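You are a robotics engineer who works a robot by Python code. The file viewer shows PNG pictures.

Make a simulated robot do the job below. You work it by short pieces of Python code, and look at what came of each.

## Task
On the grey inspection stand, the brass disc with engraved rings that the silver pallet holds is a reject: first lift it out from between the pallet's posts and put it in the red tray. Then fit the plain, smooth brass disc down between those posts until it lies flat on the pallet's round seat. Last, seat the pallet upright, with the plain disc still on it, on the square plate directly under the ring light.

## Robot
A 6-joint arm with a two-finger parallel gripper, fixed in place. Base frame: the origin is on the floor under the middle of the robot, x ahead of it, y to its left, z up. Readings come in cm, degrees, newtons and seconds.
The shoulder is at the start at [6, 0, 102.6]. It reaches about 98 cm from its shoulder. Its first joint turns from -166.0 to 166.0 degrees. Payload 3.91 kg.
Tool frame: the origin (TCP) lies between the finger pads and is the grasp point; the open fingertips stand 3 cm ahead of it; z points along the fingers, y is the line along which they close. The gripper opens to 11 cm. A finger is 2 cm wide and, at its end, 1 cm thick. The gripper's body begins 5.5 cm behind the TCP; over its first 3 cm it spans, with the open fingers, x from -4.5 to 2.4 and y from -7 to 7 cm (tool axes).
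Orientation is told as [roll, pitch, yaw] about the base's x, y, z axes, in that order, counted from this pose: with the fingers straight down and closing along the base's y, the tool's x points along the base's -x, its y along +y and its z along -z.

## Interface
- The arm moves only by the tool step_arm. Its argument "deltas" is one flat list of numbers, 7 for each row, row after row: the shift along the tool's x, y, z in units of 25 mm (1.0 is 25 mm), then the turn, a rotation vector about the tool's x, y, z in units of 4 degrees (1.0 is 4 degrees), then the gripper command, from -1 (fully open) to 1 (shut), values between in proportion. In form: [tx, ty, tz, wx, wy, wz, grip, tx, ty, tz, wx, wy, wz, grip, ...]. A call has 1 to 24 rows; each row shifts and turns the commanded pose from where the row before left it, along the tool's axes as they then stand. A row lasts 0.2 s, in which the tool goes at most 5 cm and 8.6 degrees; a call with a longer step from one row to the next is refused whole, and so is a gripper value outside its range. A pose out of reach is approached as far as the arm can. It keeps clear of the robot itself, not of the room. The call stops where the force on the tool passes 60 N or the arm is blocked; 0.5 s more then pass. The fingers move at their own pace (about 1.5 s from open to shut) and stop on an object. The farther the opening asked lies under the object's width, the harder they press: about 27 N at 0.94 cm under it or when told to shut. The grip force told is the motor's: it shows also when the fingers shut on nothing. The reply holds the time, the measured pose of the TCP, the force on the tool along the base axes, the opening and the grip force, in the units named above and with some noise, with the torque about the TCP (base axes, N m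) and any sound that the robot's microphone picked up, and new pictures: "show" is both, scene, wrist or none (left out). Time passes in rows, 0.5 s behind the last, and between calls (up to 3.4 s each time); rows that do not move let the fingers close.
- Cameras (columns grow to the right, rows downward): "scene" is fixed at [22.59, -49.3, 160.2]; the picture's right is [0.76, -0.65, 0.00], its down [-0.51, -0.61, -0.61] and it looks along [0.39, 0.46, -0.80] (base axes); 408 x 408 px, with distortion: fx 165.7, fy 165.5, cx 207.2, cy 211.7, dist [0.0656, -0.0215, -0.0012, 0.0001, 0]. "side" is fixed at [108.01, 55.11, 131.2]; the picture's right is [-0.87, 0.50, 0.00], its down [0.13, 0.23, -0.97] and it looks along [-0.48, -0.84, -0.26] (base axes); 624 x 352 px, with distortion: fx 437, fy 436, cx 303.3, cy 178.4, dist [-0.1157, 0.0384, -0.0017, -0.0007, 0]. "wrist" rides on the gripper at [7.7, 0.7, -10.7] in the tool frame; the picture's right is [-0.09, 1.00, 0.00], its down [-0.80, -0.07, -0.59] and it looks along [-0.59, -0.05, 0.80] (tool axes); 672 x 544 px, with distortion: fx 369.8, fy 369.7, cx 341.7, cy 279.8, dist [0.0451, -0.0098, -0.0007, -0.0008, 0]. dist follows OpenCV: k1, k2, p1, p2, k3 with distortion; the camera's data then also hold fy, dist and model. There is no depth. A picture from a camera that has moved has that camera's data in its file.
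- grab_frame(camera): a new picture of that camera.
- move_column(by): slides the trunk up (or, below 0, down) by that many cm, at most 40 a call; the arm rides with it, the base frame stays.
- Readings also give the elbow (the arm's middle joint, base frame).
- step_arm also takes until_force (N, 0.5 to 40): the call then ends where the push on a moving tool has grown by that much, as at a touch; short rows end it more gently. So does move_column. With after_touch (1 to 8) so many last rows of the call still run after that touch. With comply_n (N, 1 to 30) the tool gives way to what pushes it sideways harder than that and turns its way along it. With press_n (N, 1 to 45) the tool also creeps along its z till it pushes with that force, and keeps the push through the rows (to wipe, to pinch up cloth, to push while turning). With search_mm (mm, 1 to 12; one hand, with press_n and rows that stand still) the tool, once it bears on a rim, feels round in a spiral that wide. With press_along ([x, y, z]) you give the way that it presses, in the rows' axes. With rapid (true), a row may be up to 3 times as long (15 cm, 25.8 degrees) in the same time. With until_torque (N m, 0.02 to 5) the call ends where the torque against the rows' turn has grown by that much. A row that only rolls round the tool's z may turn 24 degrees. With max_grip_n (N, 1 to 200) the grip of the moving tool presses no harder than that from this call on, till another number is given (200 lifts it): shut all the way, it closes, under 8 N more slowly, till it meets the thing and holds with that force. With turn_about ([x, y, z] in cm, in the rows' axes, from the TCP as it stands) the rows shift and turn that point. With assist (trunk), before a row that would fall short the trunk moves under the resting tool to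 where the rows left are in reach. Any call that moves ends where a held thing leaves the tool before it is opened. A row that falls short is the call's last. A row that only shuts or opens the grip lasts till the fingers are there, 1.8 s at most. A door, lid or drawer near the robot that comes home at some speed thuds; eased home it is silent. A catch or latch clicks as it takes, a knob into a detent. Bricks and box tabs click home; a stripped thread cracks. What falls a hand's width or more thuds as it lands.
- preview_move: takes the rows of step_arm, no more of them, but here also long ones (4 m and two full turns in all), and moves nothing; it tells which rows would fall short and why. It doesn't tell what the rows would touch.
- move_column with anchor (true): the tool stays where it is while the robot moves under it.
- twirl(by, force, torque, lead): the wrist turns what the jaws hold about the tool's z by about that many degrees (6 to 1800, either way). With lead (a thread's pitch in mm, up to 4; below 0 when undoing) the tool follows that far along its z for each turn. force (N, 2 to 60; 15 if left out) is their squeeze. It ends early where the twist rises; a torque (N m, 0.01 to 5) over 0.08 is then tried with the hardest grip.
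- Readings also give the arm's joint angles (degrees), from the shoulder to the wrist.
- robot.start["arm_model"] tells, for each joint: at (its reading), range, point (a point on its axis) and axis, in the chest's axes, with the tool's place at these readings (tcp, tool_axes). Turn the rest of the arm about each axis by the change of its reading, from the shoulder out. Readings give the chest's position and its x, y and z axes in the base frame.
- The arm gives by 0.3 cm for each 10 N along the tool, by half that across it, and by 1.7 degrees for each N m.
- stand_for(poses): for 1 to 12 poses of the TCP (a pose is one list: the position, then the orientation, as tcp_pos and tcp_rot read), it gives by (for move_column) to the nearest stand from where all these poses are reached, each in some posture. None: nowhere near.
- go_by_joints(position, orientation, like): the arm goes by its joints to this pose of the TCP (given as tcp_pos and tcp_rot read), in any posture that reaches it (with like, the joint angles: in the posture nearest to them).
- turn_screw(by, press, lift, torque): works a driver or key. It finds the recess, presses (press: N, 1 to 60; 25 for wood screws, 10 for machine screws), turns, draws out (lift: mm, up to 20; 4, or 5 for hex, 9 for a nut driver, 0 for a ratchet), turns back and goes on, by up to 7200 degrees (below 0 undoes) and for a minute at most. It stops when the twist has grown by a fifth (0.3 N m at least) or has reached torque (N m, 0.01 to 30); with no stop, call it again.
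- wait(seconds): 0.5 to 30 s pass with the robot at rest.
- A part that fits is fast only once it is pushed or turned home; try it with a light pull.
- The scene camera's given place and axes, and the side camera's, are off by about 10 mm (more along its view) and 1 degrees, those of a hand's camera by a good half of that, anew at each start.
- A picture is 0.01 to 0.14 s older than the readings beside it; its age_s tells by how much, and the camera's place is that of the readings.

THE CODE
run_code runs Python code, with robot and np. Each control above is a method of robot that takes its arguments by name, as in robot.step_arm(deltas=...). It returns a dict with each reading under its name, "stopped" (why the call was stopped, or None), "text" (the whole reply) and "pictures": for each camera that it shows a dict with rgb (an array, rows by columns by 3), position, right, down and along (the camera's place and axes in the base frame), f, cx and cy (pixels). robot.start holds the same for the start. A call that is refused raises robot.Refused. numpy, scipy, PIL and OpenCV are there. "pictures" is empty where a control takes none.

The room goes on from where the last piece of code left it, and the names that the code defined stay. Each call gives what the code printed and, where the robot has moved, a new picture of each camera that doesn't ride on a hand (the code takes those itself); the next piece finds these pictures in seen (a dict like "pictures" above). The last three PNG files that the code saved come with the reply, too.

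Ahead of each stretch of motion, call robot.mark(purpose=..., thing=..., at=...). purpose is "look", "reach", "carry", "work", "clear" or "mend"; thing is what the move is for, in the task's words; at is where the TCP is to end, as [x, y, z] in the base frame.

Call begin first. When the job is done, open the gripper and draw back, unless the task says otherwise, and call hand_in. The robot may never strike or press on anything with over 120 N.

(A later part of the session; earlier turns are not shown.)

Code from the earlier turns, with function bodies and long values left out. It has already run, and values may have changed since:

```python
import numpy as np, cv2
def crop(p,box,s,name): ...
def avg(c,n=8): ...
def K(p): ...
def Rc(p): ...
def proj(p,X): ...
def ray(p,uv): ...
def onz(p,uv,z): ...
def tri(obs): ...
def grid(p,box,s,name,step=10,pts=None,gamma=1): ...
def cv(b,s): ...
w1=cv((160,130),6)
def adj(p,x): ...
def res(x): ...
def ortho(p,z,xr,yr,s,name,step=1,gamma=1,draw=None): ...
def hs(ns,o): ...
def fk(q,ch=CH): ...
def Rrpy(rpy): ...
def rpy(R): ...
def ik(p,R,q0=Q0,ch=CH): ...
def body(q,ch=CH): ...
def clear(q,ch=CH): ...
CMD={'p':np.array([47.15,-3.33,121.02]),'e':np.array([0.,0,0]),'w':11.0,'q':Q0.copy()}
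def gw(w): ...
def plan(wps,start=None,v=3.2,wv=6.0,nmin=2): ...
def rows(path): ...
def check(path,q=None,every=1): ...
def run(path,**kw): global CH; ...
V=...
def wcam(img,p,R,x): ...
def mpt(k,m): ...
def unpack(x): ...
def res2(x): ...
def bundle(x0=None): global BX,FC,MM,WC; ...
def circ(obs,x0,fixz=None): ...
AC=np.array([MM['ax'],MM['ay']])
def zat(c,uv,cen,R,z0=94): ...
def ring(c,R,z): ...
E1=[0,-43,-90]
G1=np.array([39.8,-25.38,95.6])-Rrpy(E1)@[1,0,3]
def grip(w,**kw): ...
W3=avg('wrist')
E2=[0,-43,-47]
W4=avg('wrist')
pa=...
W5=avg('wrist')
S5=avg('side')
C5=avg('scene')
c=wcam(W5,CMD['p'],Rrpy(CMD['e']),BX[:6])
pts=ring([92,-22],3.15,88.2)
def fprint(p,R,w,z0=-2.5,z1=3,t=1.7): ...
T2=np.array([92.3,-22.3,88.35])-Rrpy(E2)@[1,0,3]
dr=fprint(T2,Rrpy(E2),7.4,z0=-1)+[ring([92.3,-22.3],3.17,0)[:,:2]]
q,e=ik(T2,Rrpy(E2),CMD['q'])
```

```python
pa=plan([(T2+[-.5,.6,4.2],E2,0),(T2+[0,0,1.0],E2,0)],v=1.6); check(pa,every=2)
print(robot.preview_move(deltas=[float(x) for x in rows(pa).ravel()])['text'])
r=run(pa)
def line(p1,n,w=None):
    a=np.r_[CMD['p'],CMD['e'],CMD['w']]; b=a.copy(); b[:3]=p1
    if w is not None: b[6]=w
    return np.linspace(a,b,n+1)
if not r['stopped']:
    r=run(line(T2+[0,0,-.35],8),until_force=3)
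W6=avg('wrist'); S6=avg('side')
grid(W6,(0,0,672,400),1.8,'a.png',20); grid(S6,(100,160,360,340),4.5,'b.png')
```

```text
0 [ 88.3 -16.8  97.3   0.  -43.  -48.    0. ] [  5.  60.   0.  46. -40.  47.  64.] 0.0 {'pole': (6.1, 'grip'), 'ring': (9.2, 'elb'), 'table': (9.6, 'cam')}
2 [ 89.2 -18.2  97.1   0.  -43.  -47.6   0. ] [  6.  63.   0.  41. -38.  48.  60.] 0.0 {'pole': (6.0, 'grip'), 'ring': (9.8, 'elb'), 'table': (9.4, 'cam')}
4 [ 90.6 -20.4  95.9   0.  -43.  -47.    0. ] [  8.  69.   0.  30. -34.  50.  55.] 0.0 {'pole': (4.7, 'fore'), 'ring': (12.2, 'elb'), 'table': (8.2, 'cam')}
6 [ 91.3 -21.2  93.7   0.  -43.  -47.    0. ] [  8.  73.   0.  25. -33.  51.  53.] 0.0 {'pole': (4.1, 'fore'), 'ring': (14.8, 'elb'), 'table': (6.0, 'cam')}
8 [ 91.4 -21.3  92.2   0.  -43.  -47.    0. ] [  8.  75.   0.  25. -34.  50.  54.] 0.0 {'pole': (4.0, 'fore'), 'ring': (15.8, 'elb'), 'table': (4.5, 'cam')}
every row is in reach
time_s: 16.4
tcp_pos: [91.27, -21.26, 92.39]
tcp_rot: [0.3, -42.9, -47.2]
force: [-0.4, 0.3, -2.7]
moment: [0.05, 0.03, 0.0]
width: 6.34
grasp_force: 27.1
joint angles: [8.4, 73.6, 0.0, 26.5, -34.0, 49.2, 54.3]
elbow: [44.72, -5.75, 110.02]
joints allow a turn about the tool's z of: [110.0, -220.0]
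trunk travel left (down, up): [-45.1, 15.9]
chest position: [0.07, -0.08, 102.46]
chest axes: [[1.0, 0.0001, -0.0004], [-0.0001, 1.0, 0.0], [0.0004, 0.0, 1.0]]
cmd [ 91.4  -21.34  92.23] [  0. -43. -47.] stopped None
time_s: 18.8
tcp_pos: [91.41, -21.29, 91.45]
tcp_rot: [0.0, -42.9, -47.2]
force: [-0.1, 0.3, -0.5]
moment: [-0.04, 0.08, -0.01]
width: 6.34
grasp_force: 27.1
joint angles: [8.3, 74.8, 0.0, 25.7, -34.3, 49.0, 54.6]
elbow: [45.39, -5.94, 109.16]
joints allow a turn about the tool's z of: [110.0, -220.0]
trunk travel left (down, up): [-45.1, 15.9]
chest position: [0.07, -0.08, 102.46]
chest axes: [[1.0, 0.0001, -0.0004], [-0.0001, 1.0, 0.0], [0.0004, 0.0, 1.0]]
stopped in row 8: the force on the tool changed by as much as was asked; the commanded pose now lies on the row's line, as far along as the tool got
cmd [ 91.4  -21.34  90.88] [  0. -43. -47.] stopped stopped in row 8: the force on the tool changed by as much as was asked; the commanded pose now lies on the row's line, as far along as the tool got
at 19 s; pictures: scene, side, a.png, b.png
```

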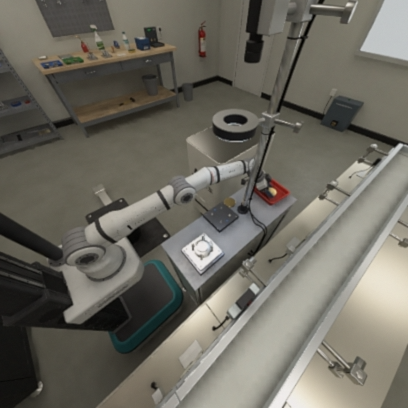

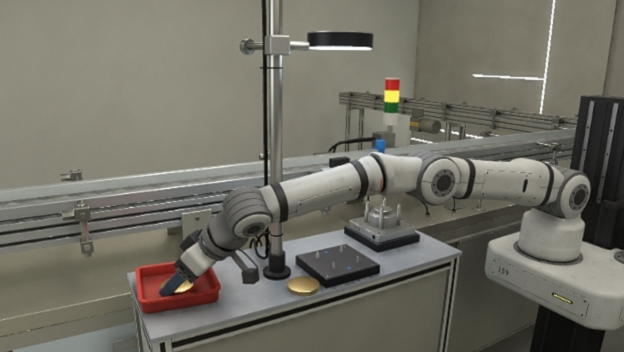

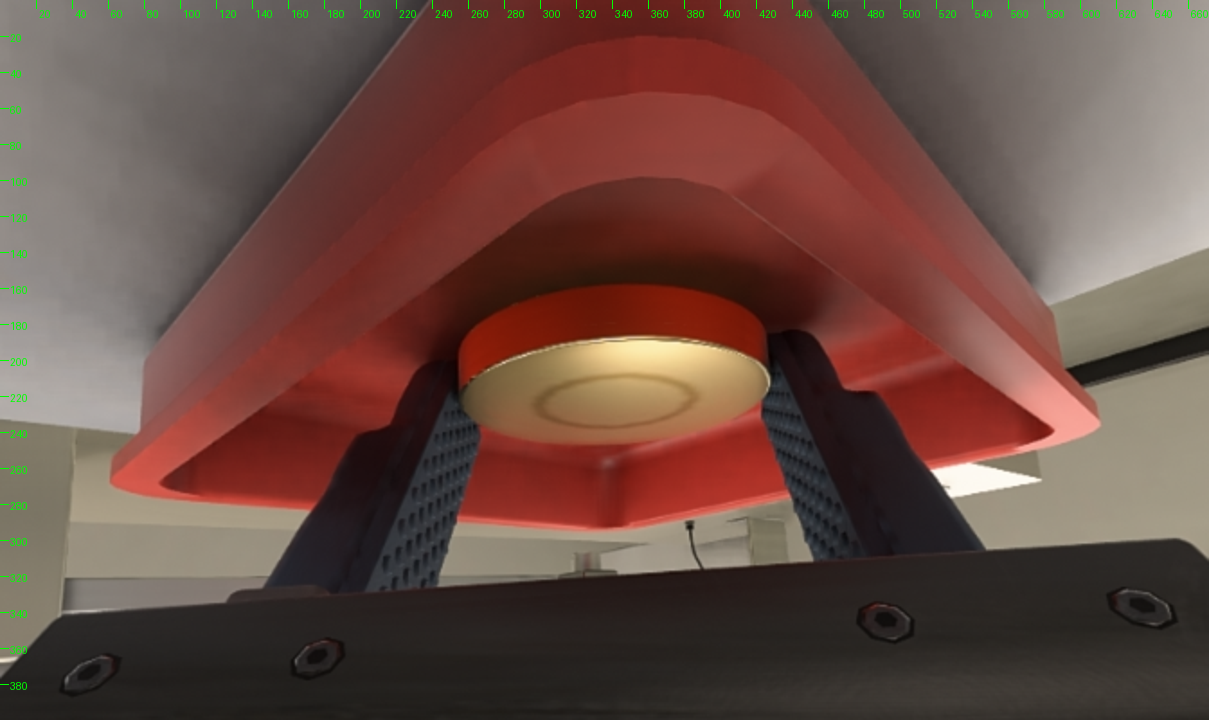

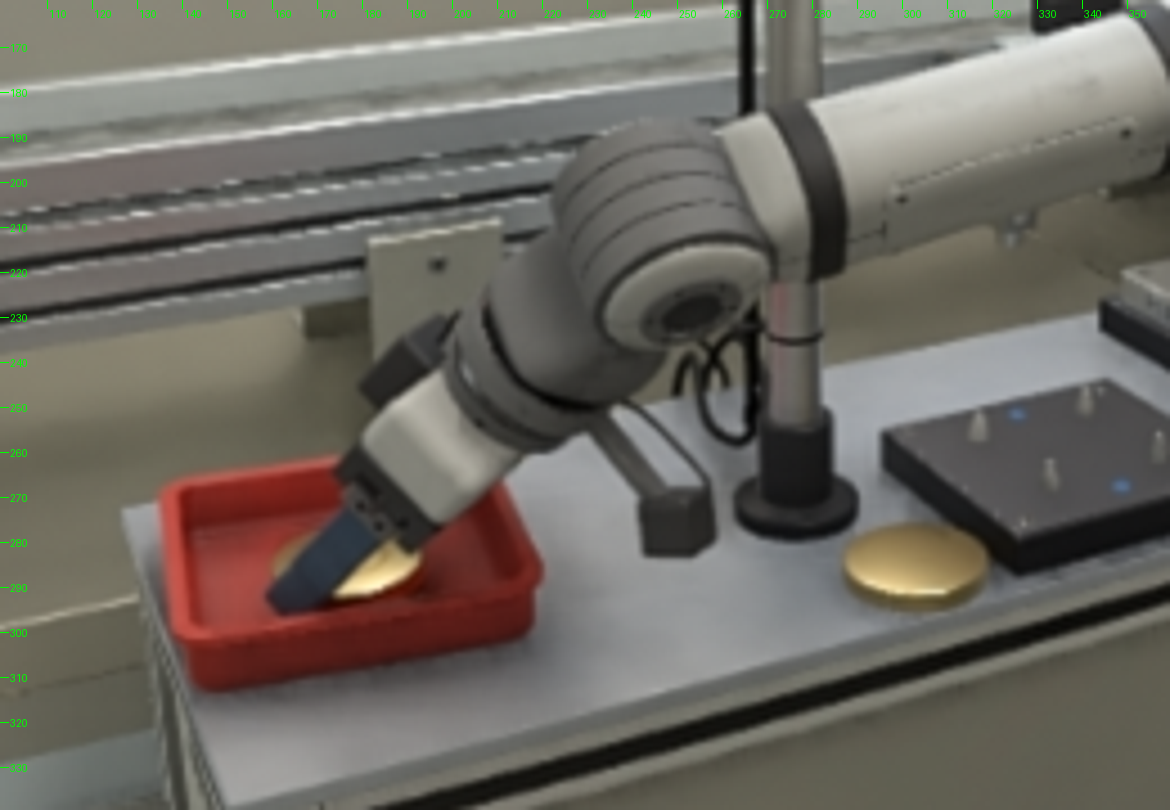

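```python
CMD['p'][2]=91.38
robot.mark(purpose='clear',thing='brass disc with engraved rings',at=[90.5,-20.2,96.0])
r=grip(7.3)
W7=avg('wrist'); grid(W7,(0,0,672,400),1.8,'a.png',20)
tp=[(WC[0],w1(*p)) for p in[(663,830),(700,915),(810,955),(900,915),(935,830),(890,760),(800,735),(705,760)]]
print(circ(tp,[69.9,-12.4,3.15],fixz=89))
tp=[(WC[0],w1(*p)) for p in[(470,832),(385,873),(362,920),(560,868),(608,940),(575,1000)]]
print('flange',circ(tp,[71.7,-20,3],fixz=88.8))
D2=np.array([69.85,-12.35])
E3=[0,-15,-25]; G2=np.r_[D2,88.15+.5*np.sin(np.radians(15))]-Rrpy(E3)@[.5,0,3]
q,e=ik(G2,Rrpy(E3),CMD['q']); print(G2,q,clear(q))
dr=fprint(G2,Rrpy(E3),7.4,z0=1,t=1.1)+[ring(D2,3.17,0)[:,:2],[mpt(k,BX[18:38])[:2] for k in('cor-+','cor++','cor+-')]]
ortho(WC[0],89.0,(60,80),(-26,-6),45,'b.png',draw=dr)
```

```text
time_s: 19.9
tcp_pos: [91.42, -21.29, 91.45]
tcp_rot: [-0.1, -42.9, -47.2]
force: [1.1, -1.4, 1.1]
mean force: [0.03, 0.02, 0.39]
moment: [-0.01, 0.0, 0.01]
width: 7.36
grasp_force: 0.0
joint angles: [8.3, 75.1, 0.0, 25.2, -34.3, 49.2, 54.5]
elbow: [45.17, -5.81, 109.04]
joints allow a turn about the tool's z of: [110.0, -220.0]
trunk travel left (down, up): [-45.1, 15.9]
chest position: [0.05, -0.08, 102.46]
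chest axes: [[1.0, 0.0001, -0.0002], [-0.0001, 1.0, 0.0], [0.0002, 0.0, 1.0]]
(array([ 69.74, -12.35,   3.17]), array([-0.  ,  0.07,  0.05, -0.17,  0.05,  0.13, -0.07, -0.06]))
flange (array([ 71.68, -20.33,   2.84]), array([ 0.09, -0.12,  0.08, -0.06,  0.05, -0.04]))
[ 69.58 -12.23  91.31] [ 9.64 39.29  0.   89.03 -6.49 37.38 20.02] {'pole': (1.0, 'grip'), 'ring': (6.5, 'elb'), 'table': (8.0, 'grip')}
at 20 s; pictures: scene, side, a.png, b.png
```

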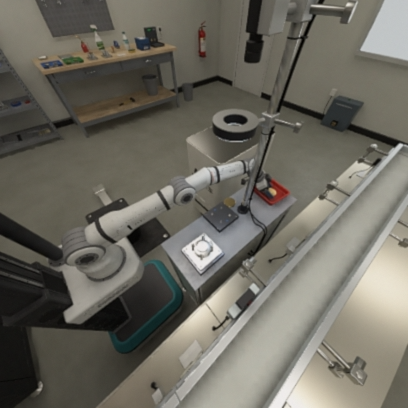

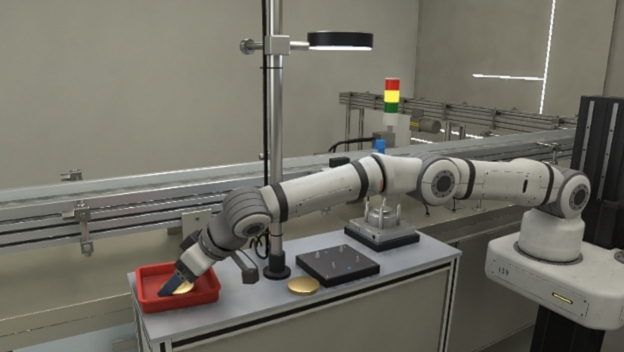

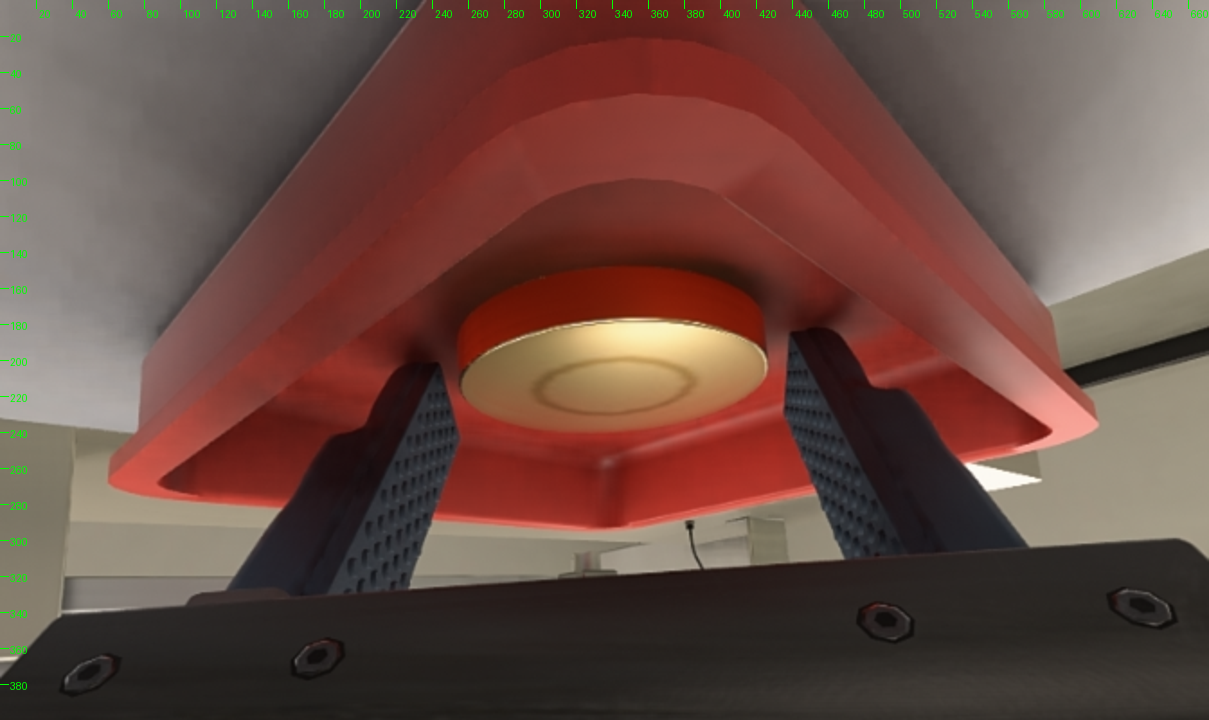

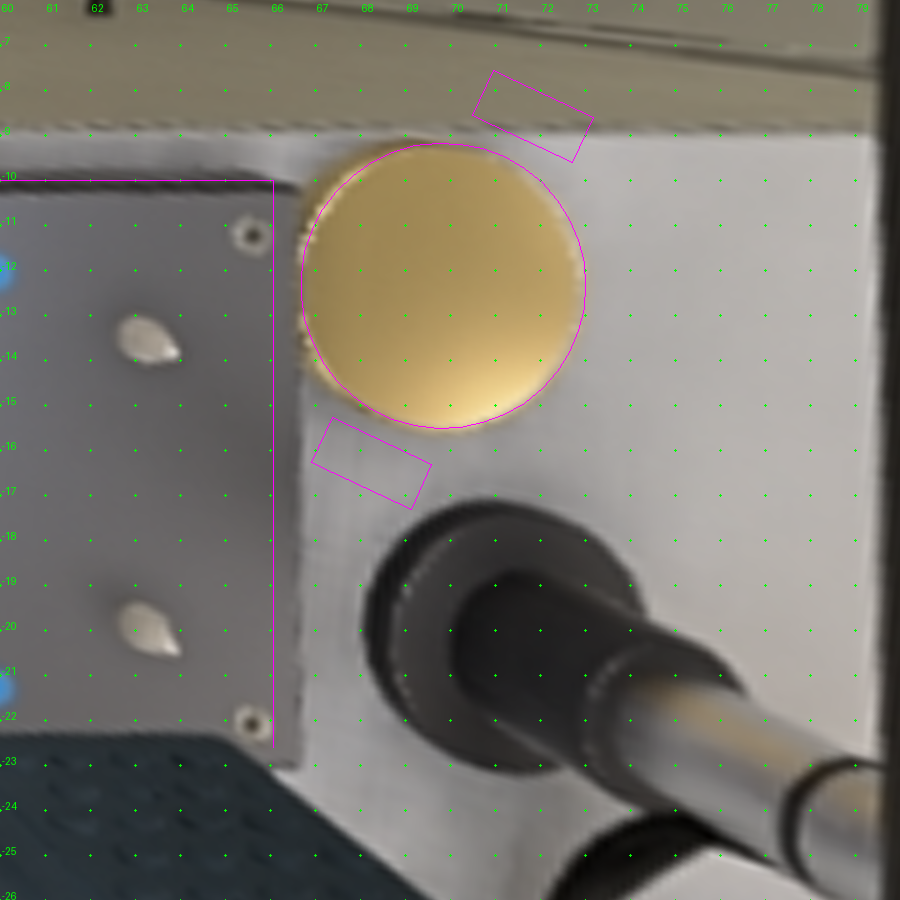

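```python
POLE=np.array([71.7,-20.2])
D2=np.array([69.8,-12.38])
E3=[0,-18,-25]; R3=Rrpy(E3); G2=np.r_[D2,88.15+.45*np.sin(np.radians(18))]-R3@[.55,0,3]
pa=plan([([91,-20.9,95.3],E2,7.3),([87,-15.5,97],[0,-41,-46],7.4),([79,-10,97.5],[0,-31,-37],7.5),([73,-10.2,97],[0,-22,-28],7.5),(G2+[0,.3,4],E3,7.5)],v=2.6); check(pa)
print(robot.preview_move(deltas=[float(x) for x in rows(pa).ravel()])['text'])
```

```text
0 [ 91.4 -21.3  91.4   0.  -43.  -47.    7.3] [  8.  75.   0.  25. -34.  49.  54.] 0.0 {'pole': (4.2, 'fore'), 'ring': (16.2, 'elb'), 'table': (3.6, 'cam')}
1 [ 91.4 -21.3  92.1   0.  -43.  -47.    7.3] [  8.  75.   0.  25. -34.  50.  54.] 0.0 {'pole': (4.2, 'fore'), 'ring': (15.8, 'elb'), 'table': (4.4, 'cam')}
2 [ 91.3 -21.2  93.8   0.  -43.  -47.    7.3] [  8.  73.   0.  25. -33.  51.  53.] 0.0 {'pole': (4.3, 'fore'), 'ring': (14.7, 'elb'), 'table': (6.0, 'cam')}
3 [ 90.9 -20.8  95.4   0.  -43.  -47.    7.3] [  8.  71.   0.  28. -34.  51.  53.] 0.0 {'pole': (4.5, 'fore'), 'ring': (13.1, 'elb'), 'table': (7.7, 'cam')}
4 [ 90.  -19.5  96.2   0.  -42.7 -46.8   7.3] [  7.  66.   0.  36. -35.  49.  56.] 0.0 {'pole': (5.5, 'fore'), 'ring': (11.1, 'elb'), 'table': (8.5, 'cam')}
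5 [ 88.5 -17.3  96.7   0.  -41.9 -46.5   7.4] [  6.  61.   0.  45. -37.  46.  60.] 0.0 {'pole': (5.9, 'grip'), 'ring': (9.3, 'elb'), 'table': (9.3, 'cam')}
6 [ 86.9 -15.4  97.    0.  -41.  -46.    7.4] [  5.  57.   0.  52. -38.  45.  63.] 0.0 {'pole': (5.9, 'grip'), 'ring': (8.4, 'elb'), 'table': (9.8, 'cam')}
7 [ 85.3 -13.8  97.2   0.  -39.5 -44.9   7.4] [  4.  54.   0.  58. -38.  43.  63.] 0.0 {'pole': (5.7, 'grip'), 'ring': (7.8, 'elb'), 'table': (10.4, 'cam')}
8 [ 83.5 -12.1  97.3   0.  -37.3 -42.9   7.5] [  3.  50.   0.  64. -36.  42.  62.] 0.0 {'pole': (5.6, 'grip'), 'ring': (7.5, 'elb'), 'table': (11.1, 'cam')}
9 [ 81.6 -10.8  97.4   0.  -34.6 -40.4   7.5] [  3.  47.   0.  69. -33.  40.  58.] 0.0 {'pole': (5.2, 'grip'), 'ring': (7.3, 'elb'), 'table': (11.9, 'cam')}
10 [ 79.6 -10.   97.5   0.  -31.8 -37.8   7.5] [  3.  44.   0.  73. -28.  39.  53.] 0.0 {'pole': (4.5, 'grip'), 'ring': (7.2, 'elb'), 'table': (12.6, 'cam')}
11 [ 77.5 -10.   97.5   0.  -28.7 -34.7   7.5] [  4.  41.   0.  77. -23.  38.  46.] 0.0 {'pole': (3.3, 'grip'), 'ring': (7.0, 'elb'), 'table': (13.1, 'grip')}
12 [ 75.1 -10.1  97.3   0.  -25.1 -30.9   7.5] [  5.  39.   0.  81. -17.  38.  37.] 0.0 {'pole': (2.1, 'grip'), 'ring': (6.9, 'fore'), 'table': (13.2, 'grip')}
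13 [ 72.9 -10.2  97.    0.  -21.9 -27.9   7.5] [  6.  37.   0.  85. -13.  39.  30.] 0.0 {'pole': (1.4, 'grip'), 'ring': (6.5, 'fore'), 'table': (13.2, 'grip')}
14 [ 71.  -10.9  96.3   0.  -19.6 -26.1   7.5] [  8.  36.   0.  88. -10.  38.  25.] 0.0 {'pole': (1.2, 'grip'), 'ring': (6.4, 'fore'), 'table': (12.7, 'grip')}
15 [ 69.9 -11.6  95.6   0.  -18.4 -25.2   7.5] [ 9. 35.  0. 90. -8. 38. 22.] 0.0 {'pole': (1.4, 'grip'), 'ring': (6.4, 'fore'), 'table': (12.1, 'grip')}
16 [ 69.4 -11.9  95.3   0.  -18.  -25.    7.5] [ 9. 35.  0. 90. -8. 38. 21.] 0.0 {'pole': (1.6, 'grip'), 'ring': (6.4, 'fore'), 'table': (11.8, 'grip')}
every row is in reach
at 20 s; pictures: scene, side
```

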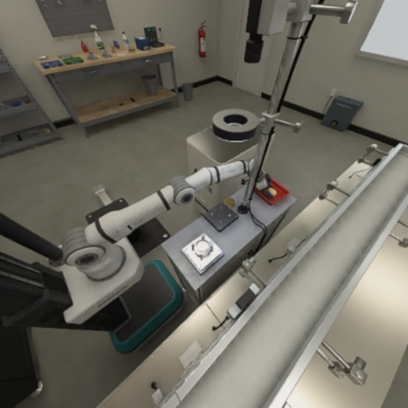

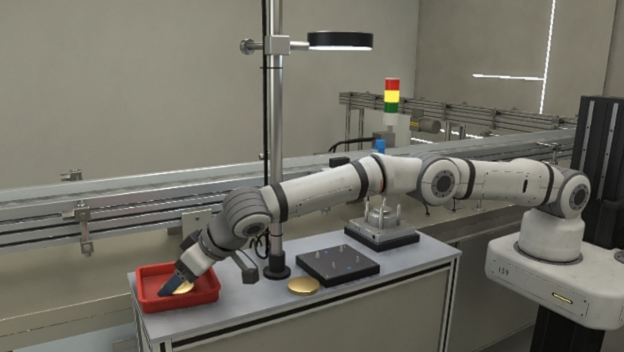

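```python
pa=plan([([91.1,-21.0,94.8],E2,7.3),([90.4,-20.1,96],E2,7.3)],v=1.8)
r=run(pa)
if not r['stopped']:
    robot.mark(purpose='reach',thing='plain, smooth brass disc',at=[float(x) for x in G2])
    pa=plan([([86.5,-14.8,97],[0,-41,-46],7.3),([79,-9.3,97.3],[0,-31,-37],7.3),([73,-9.3,96.8],[0,-22,-28],7.3),(G2+[0,.4,4],E3,7.3)],v=2.4); check(pa,every=2)
    r=run(pa)
W8=avg('wrist'); S8=avg('side'); C8=avg('scene')
c=wcam(W8,CMD['p'],Rrpy(CMD['e']),BX[:6])
pts=np.vstack([ring(D2,3.17,89),ring(D2,3.17,88),[mpt(k,BX[18:38]) for k in('pin++','pin+-','scr++','scr+-','cor++','cor+-')]])
grid(W8,(0,0,672,400),1.8,'a.png',20,pts=proj(c,pts)); grid(S8,(120,100,400,340),4,'b.png'); grid(C8,(170,100,310,240),7,'c.png')
```

```text
time_s: 21.5
tcp_pos: [90.39, -20.06, 95.85]
tcp_rot: [0.2, -42.9, -47.1]
force: [0.3, -0.2, 0.6]
moment: [-0.01, 0.02, 0.02]
width: 7.36
grasp_force: 0.1
joint angles: [7.5, 67.7, 0.0, 33.4, -35.0, 48.9, 56.0]
elbow: [44.31, -5.04, 114.16]
joints allow a turn about the tool's z of: [110.0, -220.0]
trunk travel left (down, up): [-45.1, 15.9]
chest position: [0.05, -0.07, 102.46]
chest axes: [[1.0, 0.0001, -0.0002], [-0.0001, 1.0, -0.0001], [0.0002, 0.0001, 1.0]]
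cmd [ 90.4 -20.1  96. ] [  0. -43. -47.] stopped None
0 [ 90.4 -20.1  96.    0.  -43.  -47.    7.3] [  8.  68.   0.  33. -35.  49.  56.] 0.0 {'pole': (5.1, 'fore'), 'ring': (11.7, 'elb'), 'table': (8.3, 'cam')}
2 [ 89.4 -18.5  96.4   0.  -42.8 -46.9   7.3] [  6.  64.   0.  40. -37.  47.  59.] 0.0 {'pole': (6.1, 'grip'), 'ring': (10.3, 'elb'), 'table': (8.7, 'cam')}
4 [ 86.9 -15.2  97.    0.  -41.3 -46.2   7.3] [  4.  57.   0.  52. -39.  44.  64.] 0.0 {'pole': (6.0, 'grip'), 'ring': (8.5, 'elb'), 'table': (9.7, 'cam')}
6 [ 83.9 -12.1  97.2   0.  -38.2 -43.8   7.3] [  3.  51.   0.  63. -37.  42.  64.] 0.0 {'pole': (5.9, 'grip'), 'ring': (7.8, 'elb'), 'table': (10.7, 'cam')}
8 [ 80.4  -9.6  97.3   0.  -33.1 -39.    7.3] [  2.  45.   0.  72. -31.  40.  57.] 0.0 {'pole': (5.4, 'grip'), 'ring': (7.6, 'elb'), 'table': (12.1, 'cam')}
10 [ 76.5  -9.3  97.2   0.  -27.2 -33.1   7.3] [  4.  40.   0.  79. -21.  38.  43.] 0.0 {'pole': (3.4, 'grip'), 'ring': (7.3, 'elb'), 'table': (13.0, 'grip')}
12 [ 72.4  -9.4  96.7   0.  -21.3 -27.4   7.3] [  6.  37.   0.  86. -12.  38.  30.] 0.0 {'pole': (2.2, 'grip'), 'ring': (7.0, 'fore'), 'table': (12.9, 'grip')}
14 [ 69.8 -11.4  95.5   0.  -18.3 -25.2   7.3] [ 8. 35.  0. 90. -8. 38. 23.] 0.0 {'pole': (1.5, 'grip'), 'ring': (6.5, 'fore'), 'table': (12.0, 'grip')}
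15 [ 69.4 -11.8  95.3   0.  -18.  -25.    7.3] [ 9. 35.  0. 90. -8. 38. 22.] 0.0 {'pole': (1.6, 'grip'), 'ring': (6.5, 'fore'), 'table': (11.8, 'grip')}
time_s: 24.8
tcp_pos: [69.53, -11.95, 95.18]
tcp_rot: [0.2, -18.1, -24.8]
force: [0.2, 0.3, 0.3]
moment: [0.01, 0.01, 0.0]
width: 7.36
grasp_force: 0.1
joint angles: [9.1, 35.1, 0.0, 90.4, -7.8, 37.2, 21.2]
elbow: [31.95, -4.16, 133.07]
joints allow a turn about the tool's z of: [150.0, -190.0]
trunk travel left (down, up): [-45.1, 15.9]
chest position: [0.05, -0.11, 102.46]
chest axes: [[1.0, 0.0, -0.0002], [0.0, 1.0, 0.0003], [0.0002, -0.0003, 1.0]]
cmd [ 69.43 -11.81  95.31] [  0. -18. -25.] stopped None
at 25 s; pictures: scene, side, a.png, b.png, c.png
```

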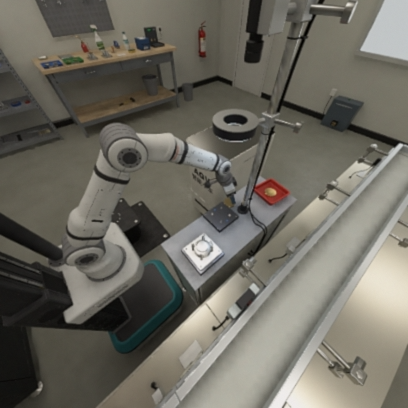

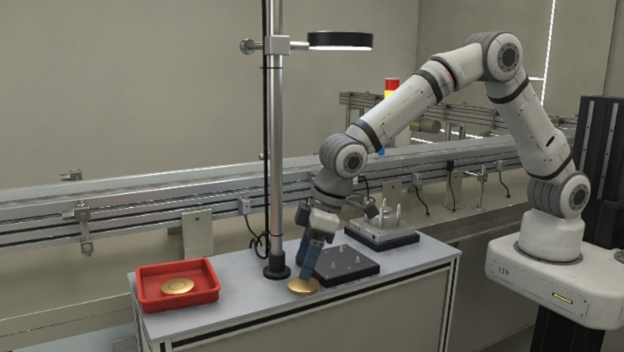

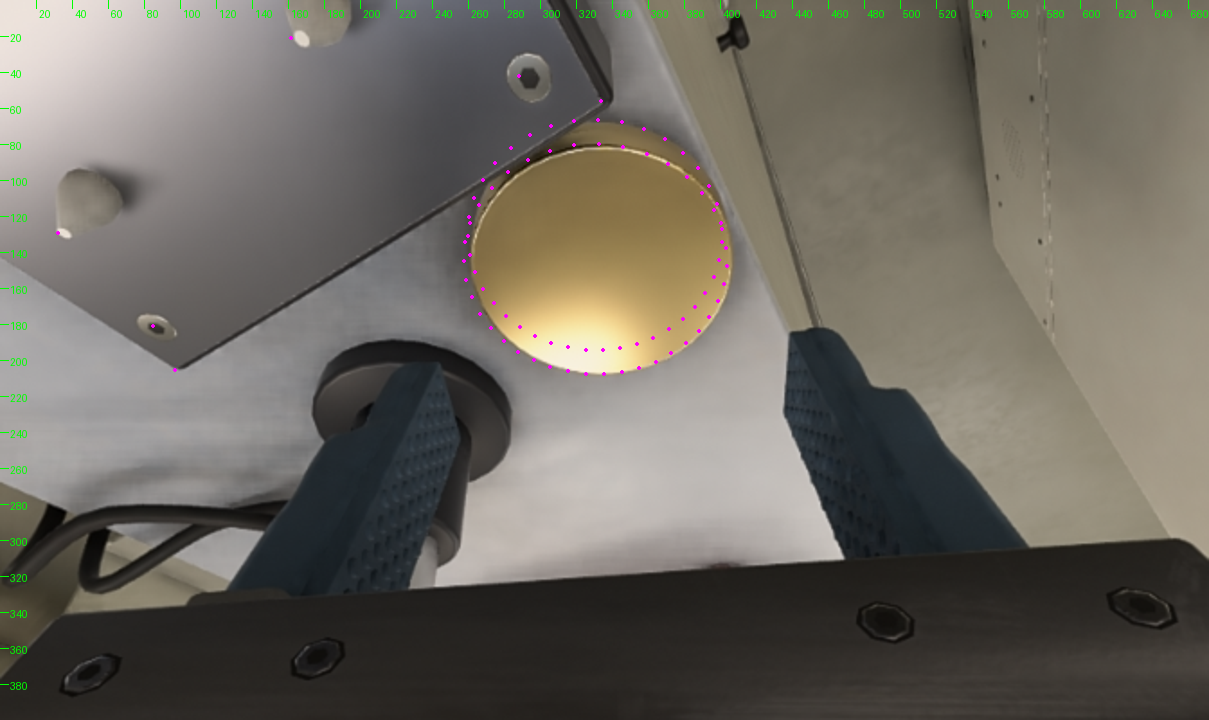

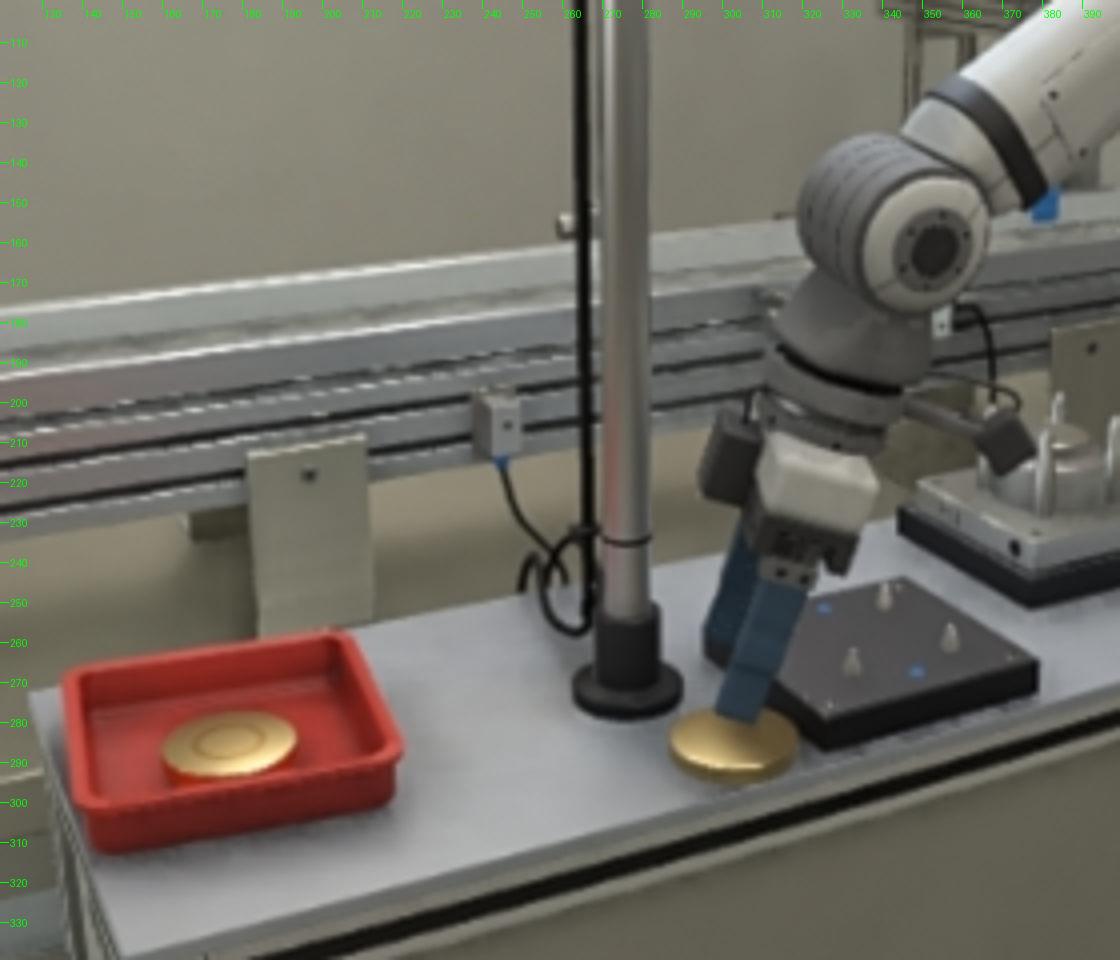

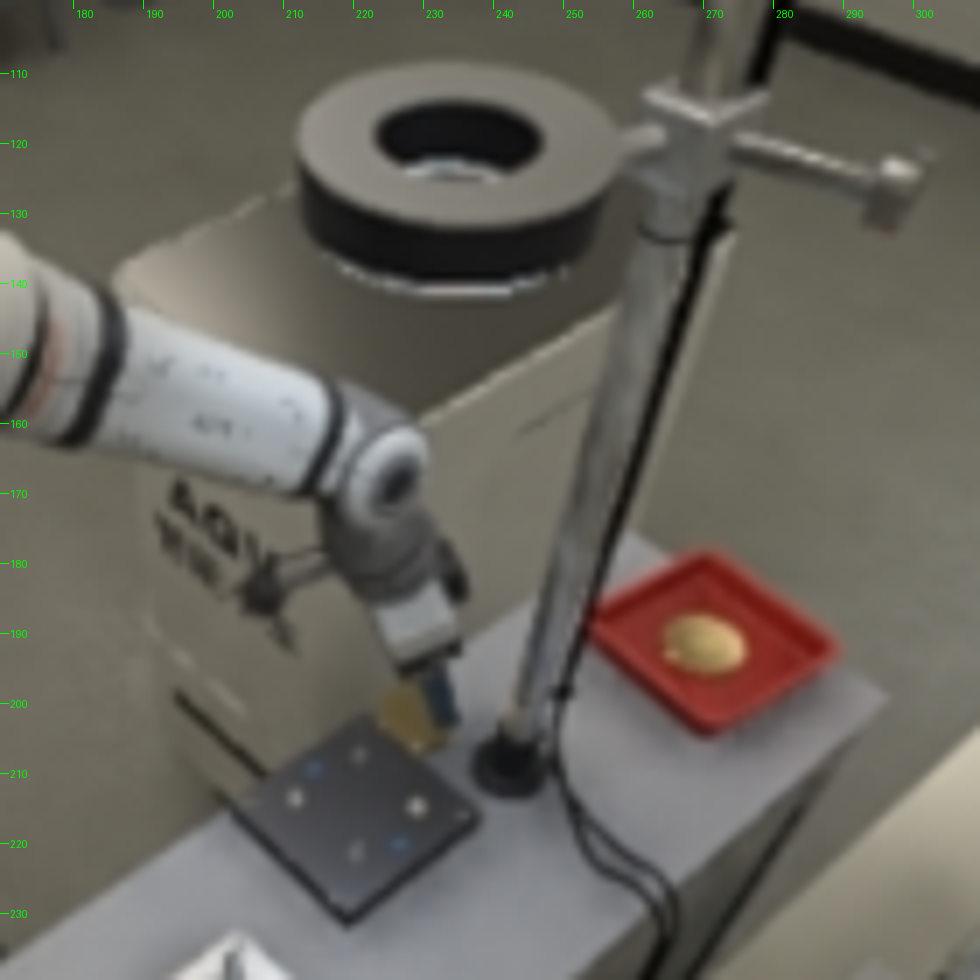

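```python
a8=cv((0,0),1.8); a4=cv((100,0),2.5)
V.append(dict(p=np.array([69.48,-11.88,95.25]),R=Rrpy([0.05,-18.03,-24.95]),img=W8,obs={'pin++':a8(301,38),'pin+-':a8(64,233),'scr++':a8(529.5,77.5),'scr+-':a8(156.5,327),'cor++':a8(610,101),'cor+-':a8(179,370)}))
V.append(dict(p=np.array([39.87,-24.05,102.0]),R=Rrpy([-0.05,-42.9,-89.95]),img=W4,obs={'post-+':a4(354,275),'post++':a4(791,233),'ps+-':a4(826,236)}))
V.append(dict(p=np.array([39.9,-24.0,98.55]),R=Rrpy([0,-42.9,-89.95]),img=W3,obs={'post-+':a4(367,544),'post++':a4(817,507),'post--':a4(462,650),'post+-':a4(768,626)}))
bundle(BX)
tp=[(WC[2],a8(*p)) for p in[(600,146),(530,162),(485,205),(470,260),(495,325),(545,362),(602,374),(670,357),(715,315),(732,262),(715,203),(670,162)]]
print(circ(tp,[69.9,-12.4,3.15],fixz=MM['pz']-1))
tp=[(WC[2],a8(*p)) for p in[(395,340),(335,358),(460,353),(497,382)]]
print('flange',circ(tp,[71.7,-20,3],fixz=MM['pz']-2))
```

```text
cost 37.25997082780739 214
[[-0.98 -0.12  0.4   0.06 -0.34  0.1 ]
 [ 0.   -0.18 -0.11  0.08  0.46  0.48]
 [-0.13 -0.27 -0.53 -0.6   0.71 -0.19]]
[[-0.01 -0.03  0.06 -0.04 -0.02 -0.01]
 [ 0.04  0.   -0.01  0.04 -0.02 -0.03]
 [-0.04 -0.02 -0.01  0.01 -0.01  0.02]
 [ 0.03 -0.02  0.01 -0.07  0.02 -0.01]
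 [-0.01  0.11 -0.04  0.09 -0.    0.03]]
{'px': (59.43, 0.06), 'py': (-16.26, 0.06), 'pyaw': (-0.01, 0.13), 'pz': (90.04, 0.08), 'scx': (5.61, 0.02), 'scy': (5.3, 0.02), 'cox': (6.69, 0.02), 'coy': (6.3, 0.02), 'blue': (4.5, 0.03), 'pin': (3.1, 0.01), 'pinh': (1.43, 0.02), 'plh': (2.08, 0.06), 'ax': (39.82, 0.04), 'ay': (-25.38, 0.08), 'ayaw': (-0.01, 0.15), 'az': (91.85, 0.09), 'psx': (5.02, 0.02), 'psy': (5.01, 0.02), 'post': (2.75, 0.01), 'posth': (5.49, 0.03)}
(array([ 69.8 , -12.31,   3.14]), array([-0.02,  0.02,  0.02,  0.01, -0.02, -0.02,  0.01,  0.02, -0.01,
        0.  , -0.  , -0.  ]))
flange (array([ 71.68, -20.18,   2.9 ]), array([-0.03,  0.01,  0.03, -0.01]))
at 25 s; pictures: none, as the robot has not moved
```

```python
CMD['p']=np.array([69.46,-11.89,95.24])
D2=np.array([69.8,-12.31]); G2=np.r_[D2,88.17+.45*np.sin(np.radians(18))]-R3@[.55,0,3]
pa=plan([(G2+[0,0,2.3],E3,7.3),(G2,E3,7.3)],v=.7)
r=run(pa,until_force=4)
W9=avg('wrist'); S9=avg('side')
c=wcam(W9,CMD['p'],Rrpy(CMD['e']),BX[:6])
pts=np.vstack([ring(D2,3.15,89.04),ring(D2,3.15,88.04),[mpt(k,BX[18:38]) for k in('pin++','pin+-','scr++','scr+-','cor++','cor+-')]])
grid(W9,(0,0,672,400),1.8,'a.png',20,pts=proj(c,pts)); grid(S9,(240,200,400,320),6,'b.png')
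```

```text
time_s: 27.1
tcp_pos: [69.37, -12.0, 91.12]
tcp_rot: [0.1, -18.1, -24.9]
force: [-0.1, -0.3, 1.2]
moment: [0.01, -0.03, -0.01]
width: 7.36
grasp_force: 0.0
joint angles: [9.2, 38.0, 0.0, 92.2, -8.8, 32.6, 22.3]
elbow: [33.27, -4.34, 131.93]
joints allow a turn about the tool's z of: [150.0, -190.0]
trunk travel left (down, up): [-45.1, 15.9]
chest position: [0.05, -0.08, 102.46]
chest axes: [[1.0, 0.0, -0.0002], [0.0, 1.0, 0.0], [0.0002, 0.0, 1.0]]
cmd [ 69.43 -12.14  91.33] [  0. -18. -25.] stopped None
at 27 s; pictures: scene, side, a.png, b.png
```

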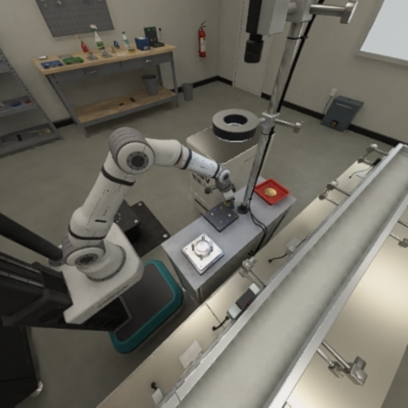

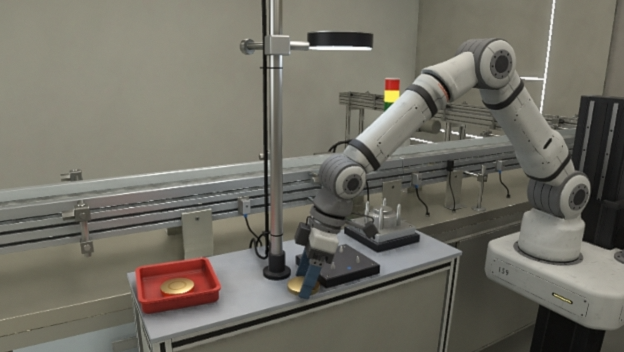

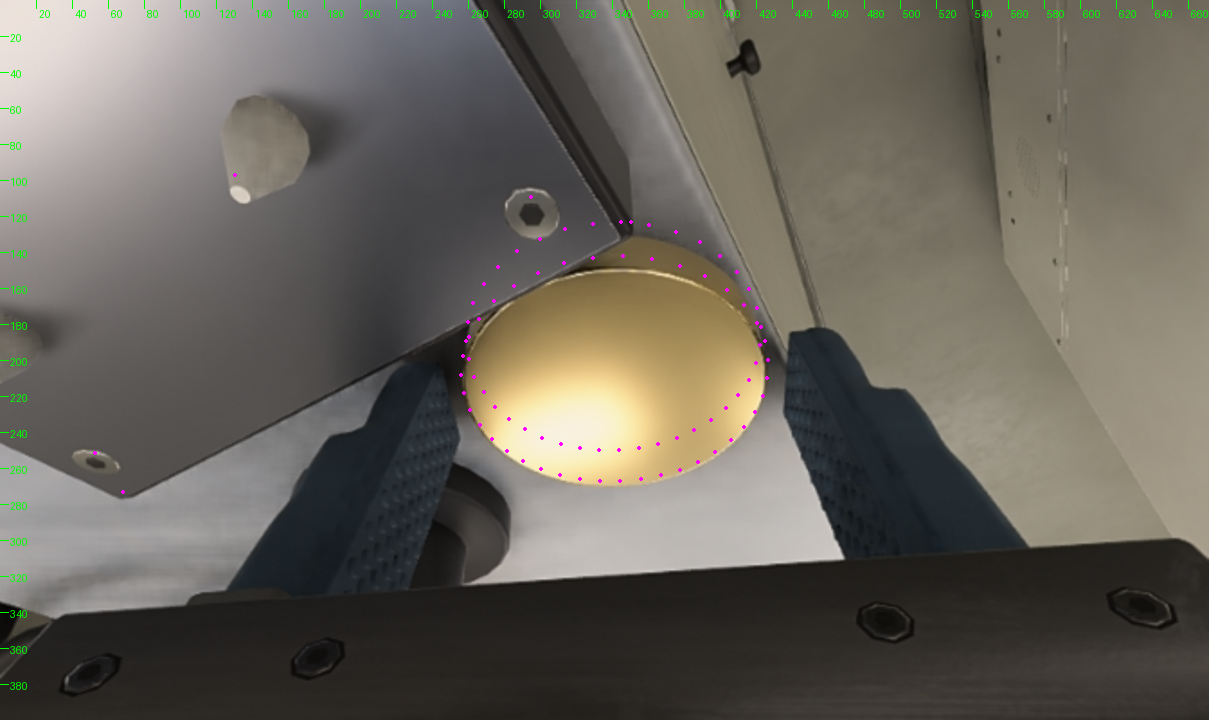

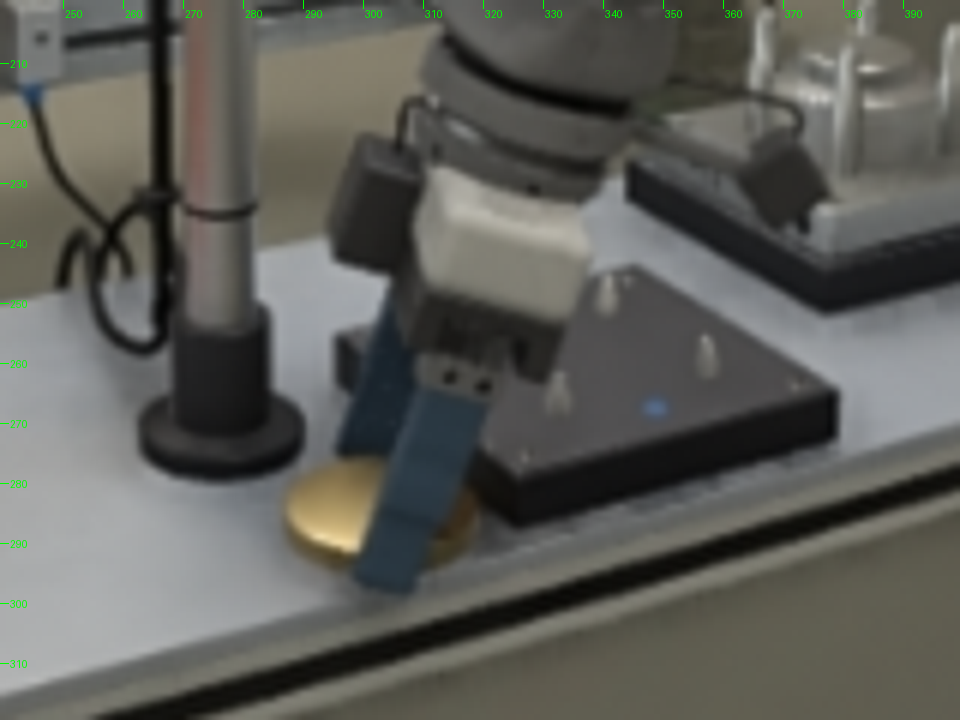

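```python
V.append(dict(p=np.array([69.39,-12.05,91.18]),R=Rrpy([0.05,-18.05,-24.95]),img=W9,obs={'pin++':a8(240,194.5),'scr++':a8(532,214.5),'scr+-':a8(96,462.5),'cor++':a8(631,236),'cor+-':a8(126,500)}))
bundle(BX)
r=grip(0)
W10=avg('wrist'); grid(W10,(200,100,480,320),4,'a.png',20)
```

```text
cost 42.90054808320576 230
[[-0.96 -0.12  0.4   0.06 -0.39  0.1 ]
 [ 0.14 -0.09 -0.11  0.06  0.47  0.46]
 [-0.17 -0.28 -0.49 -0.62  0.69 -0.21]]
[[-0.01 -0.03  0.08 -0.04 -0.01 -0.  ]
 [ 0.04  0.   -0.01  0.04 -0.01 -0.03]
 [ 0.   -0.02 -0.02 -0.01 -0.03  0.02]
 [ 0.04 -0.02  0.01 -0.06  0.02 -0.01]
 [-0.01  0.11 -0.06  0.12 -0.    0.03]
 [-0.06 -0.    0.03  0.   -0.01  0.  ]]
{'px': (59.47, 0.05), 'py': (-16.27, 0.05), 'pyaw': (-0.01, 0.12), 'pz': (90.01, 0.08), 'scx': (5.62, 0.02), 'scy': (5.31, 0.02), 'cox': (6.7, 0.02), 'coy': (6.31, 0.02), 'blue': (4.51, 0.03), 'pin': (3.11, 0.01), 'pinh': (1.42, 0.02), 'plh': (2.08, 0.06), 'ax': (39.82, 0.04), 'ay': (-25.4, 0.08), 'ayaw': (-0.01, 0.14), 'az': (91.83, 0.09), 'psx': (5.02, 0.02), 'psy': (5.01, 0.02), 'post': (2.76, 0.01), 'posth': (5.49, 0.03)}
time_s: 28.6
tcp_pos: [69.34, -12.01, 91.23]
tcp_rot: [0.1, -17.9, -24.8]
force: [-0.2, 1.3, 0.5]
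mean force: [0.07, 0.31, -0.09]
moment: [-0.01, 0.02, 0.01]
width: 6.33
grasp_force: 26.7
joint angles: [9.3, 38.1, 0.0, 92.1, -8.7, 32.6, 22.2]
elbow: [33.37, -4.69, 131.68]
joints allow a turn about the tool's z of: [150.0, -190.0]
trunk travel left (down, up): [-45.1, 15.9]
chest position: [0.06, -0.08, 102.46]
chest axes: [[1.0, 0.0, -0.0004], [0.0, 1.0, 0.0], [0.0004, 0.0, 1.0]]
at 29 s; pictures: scene, side, a.png
```

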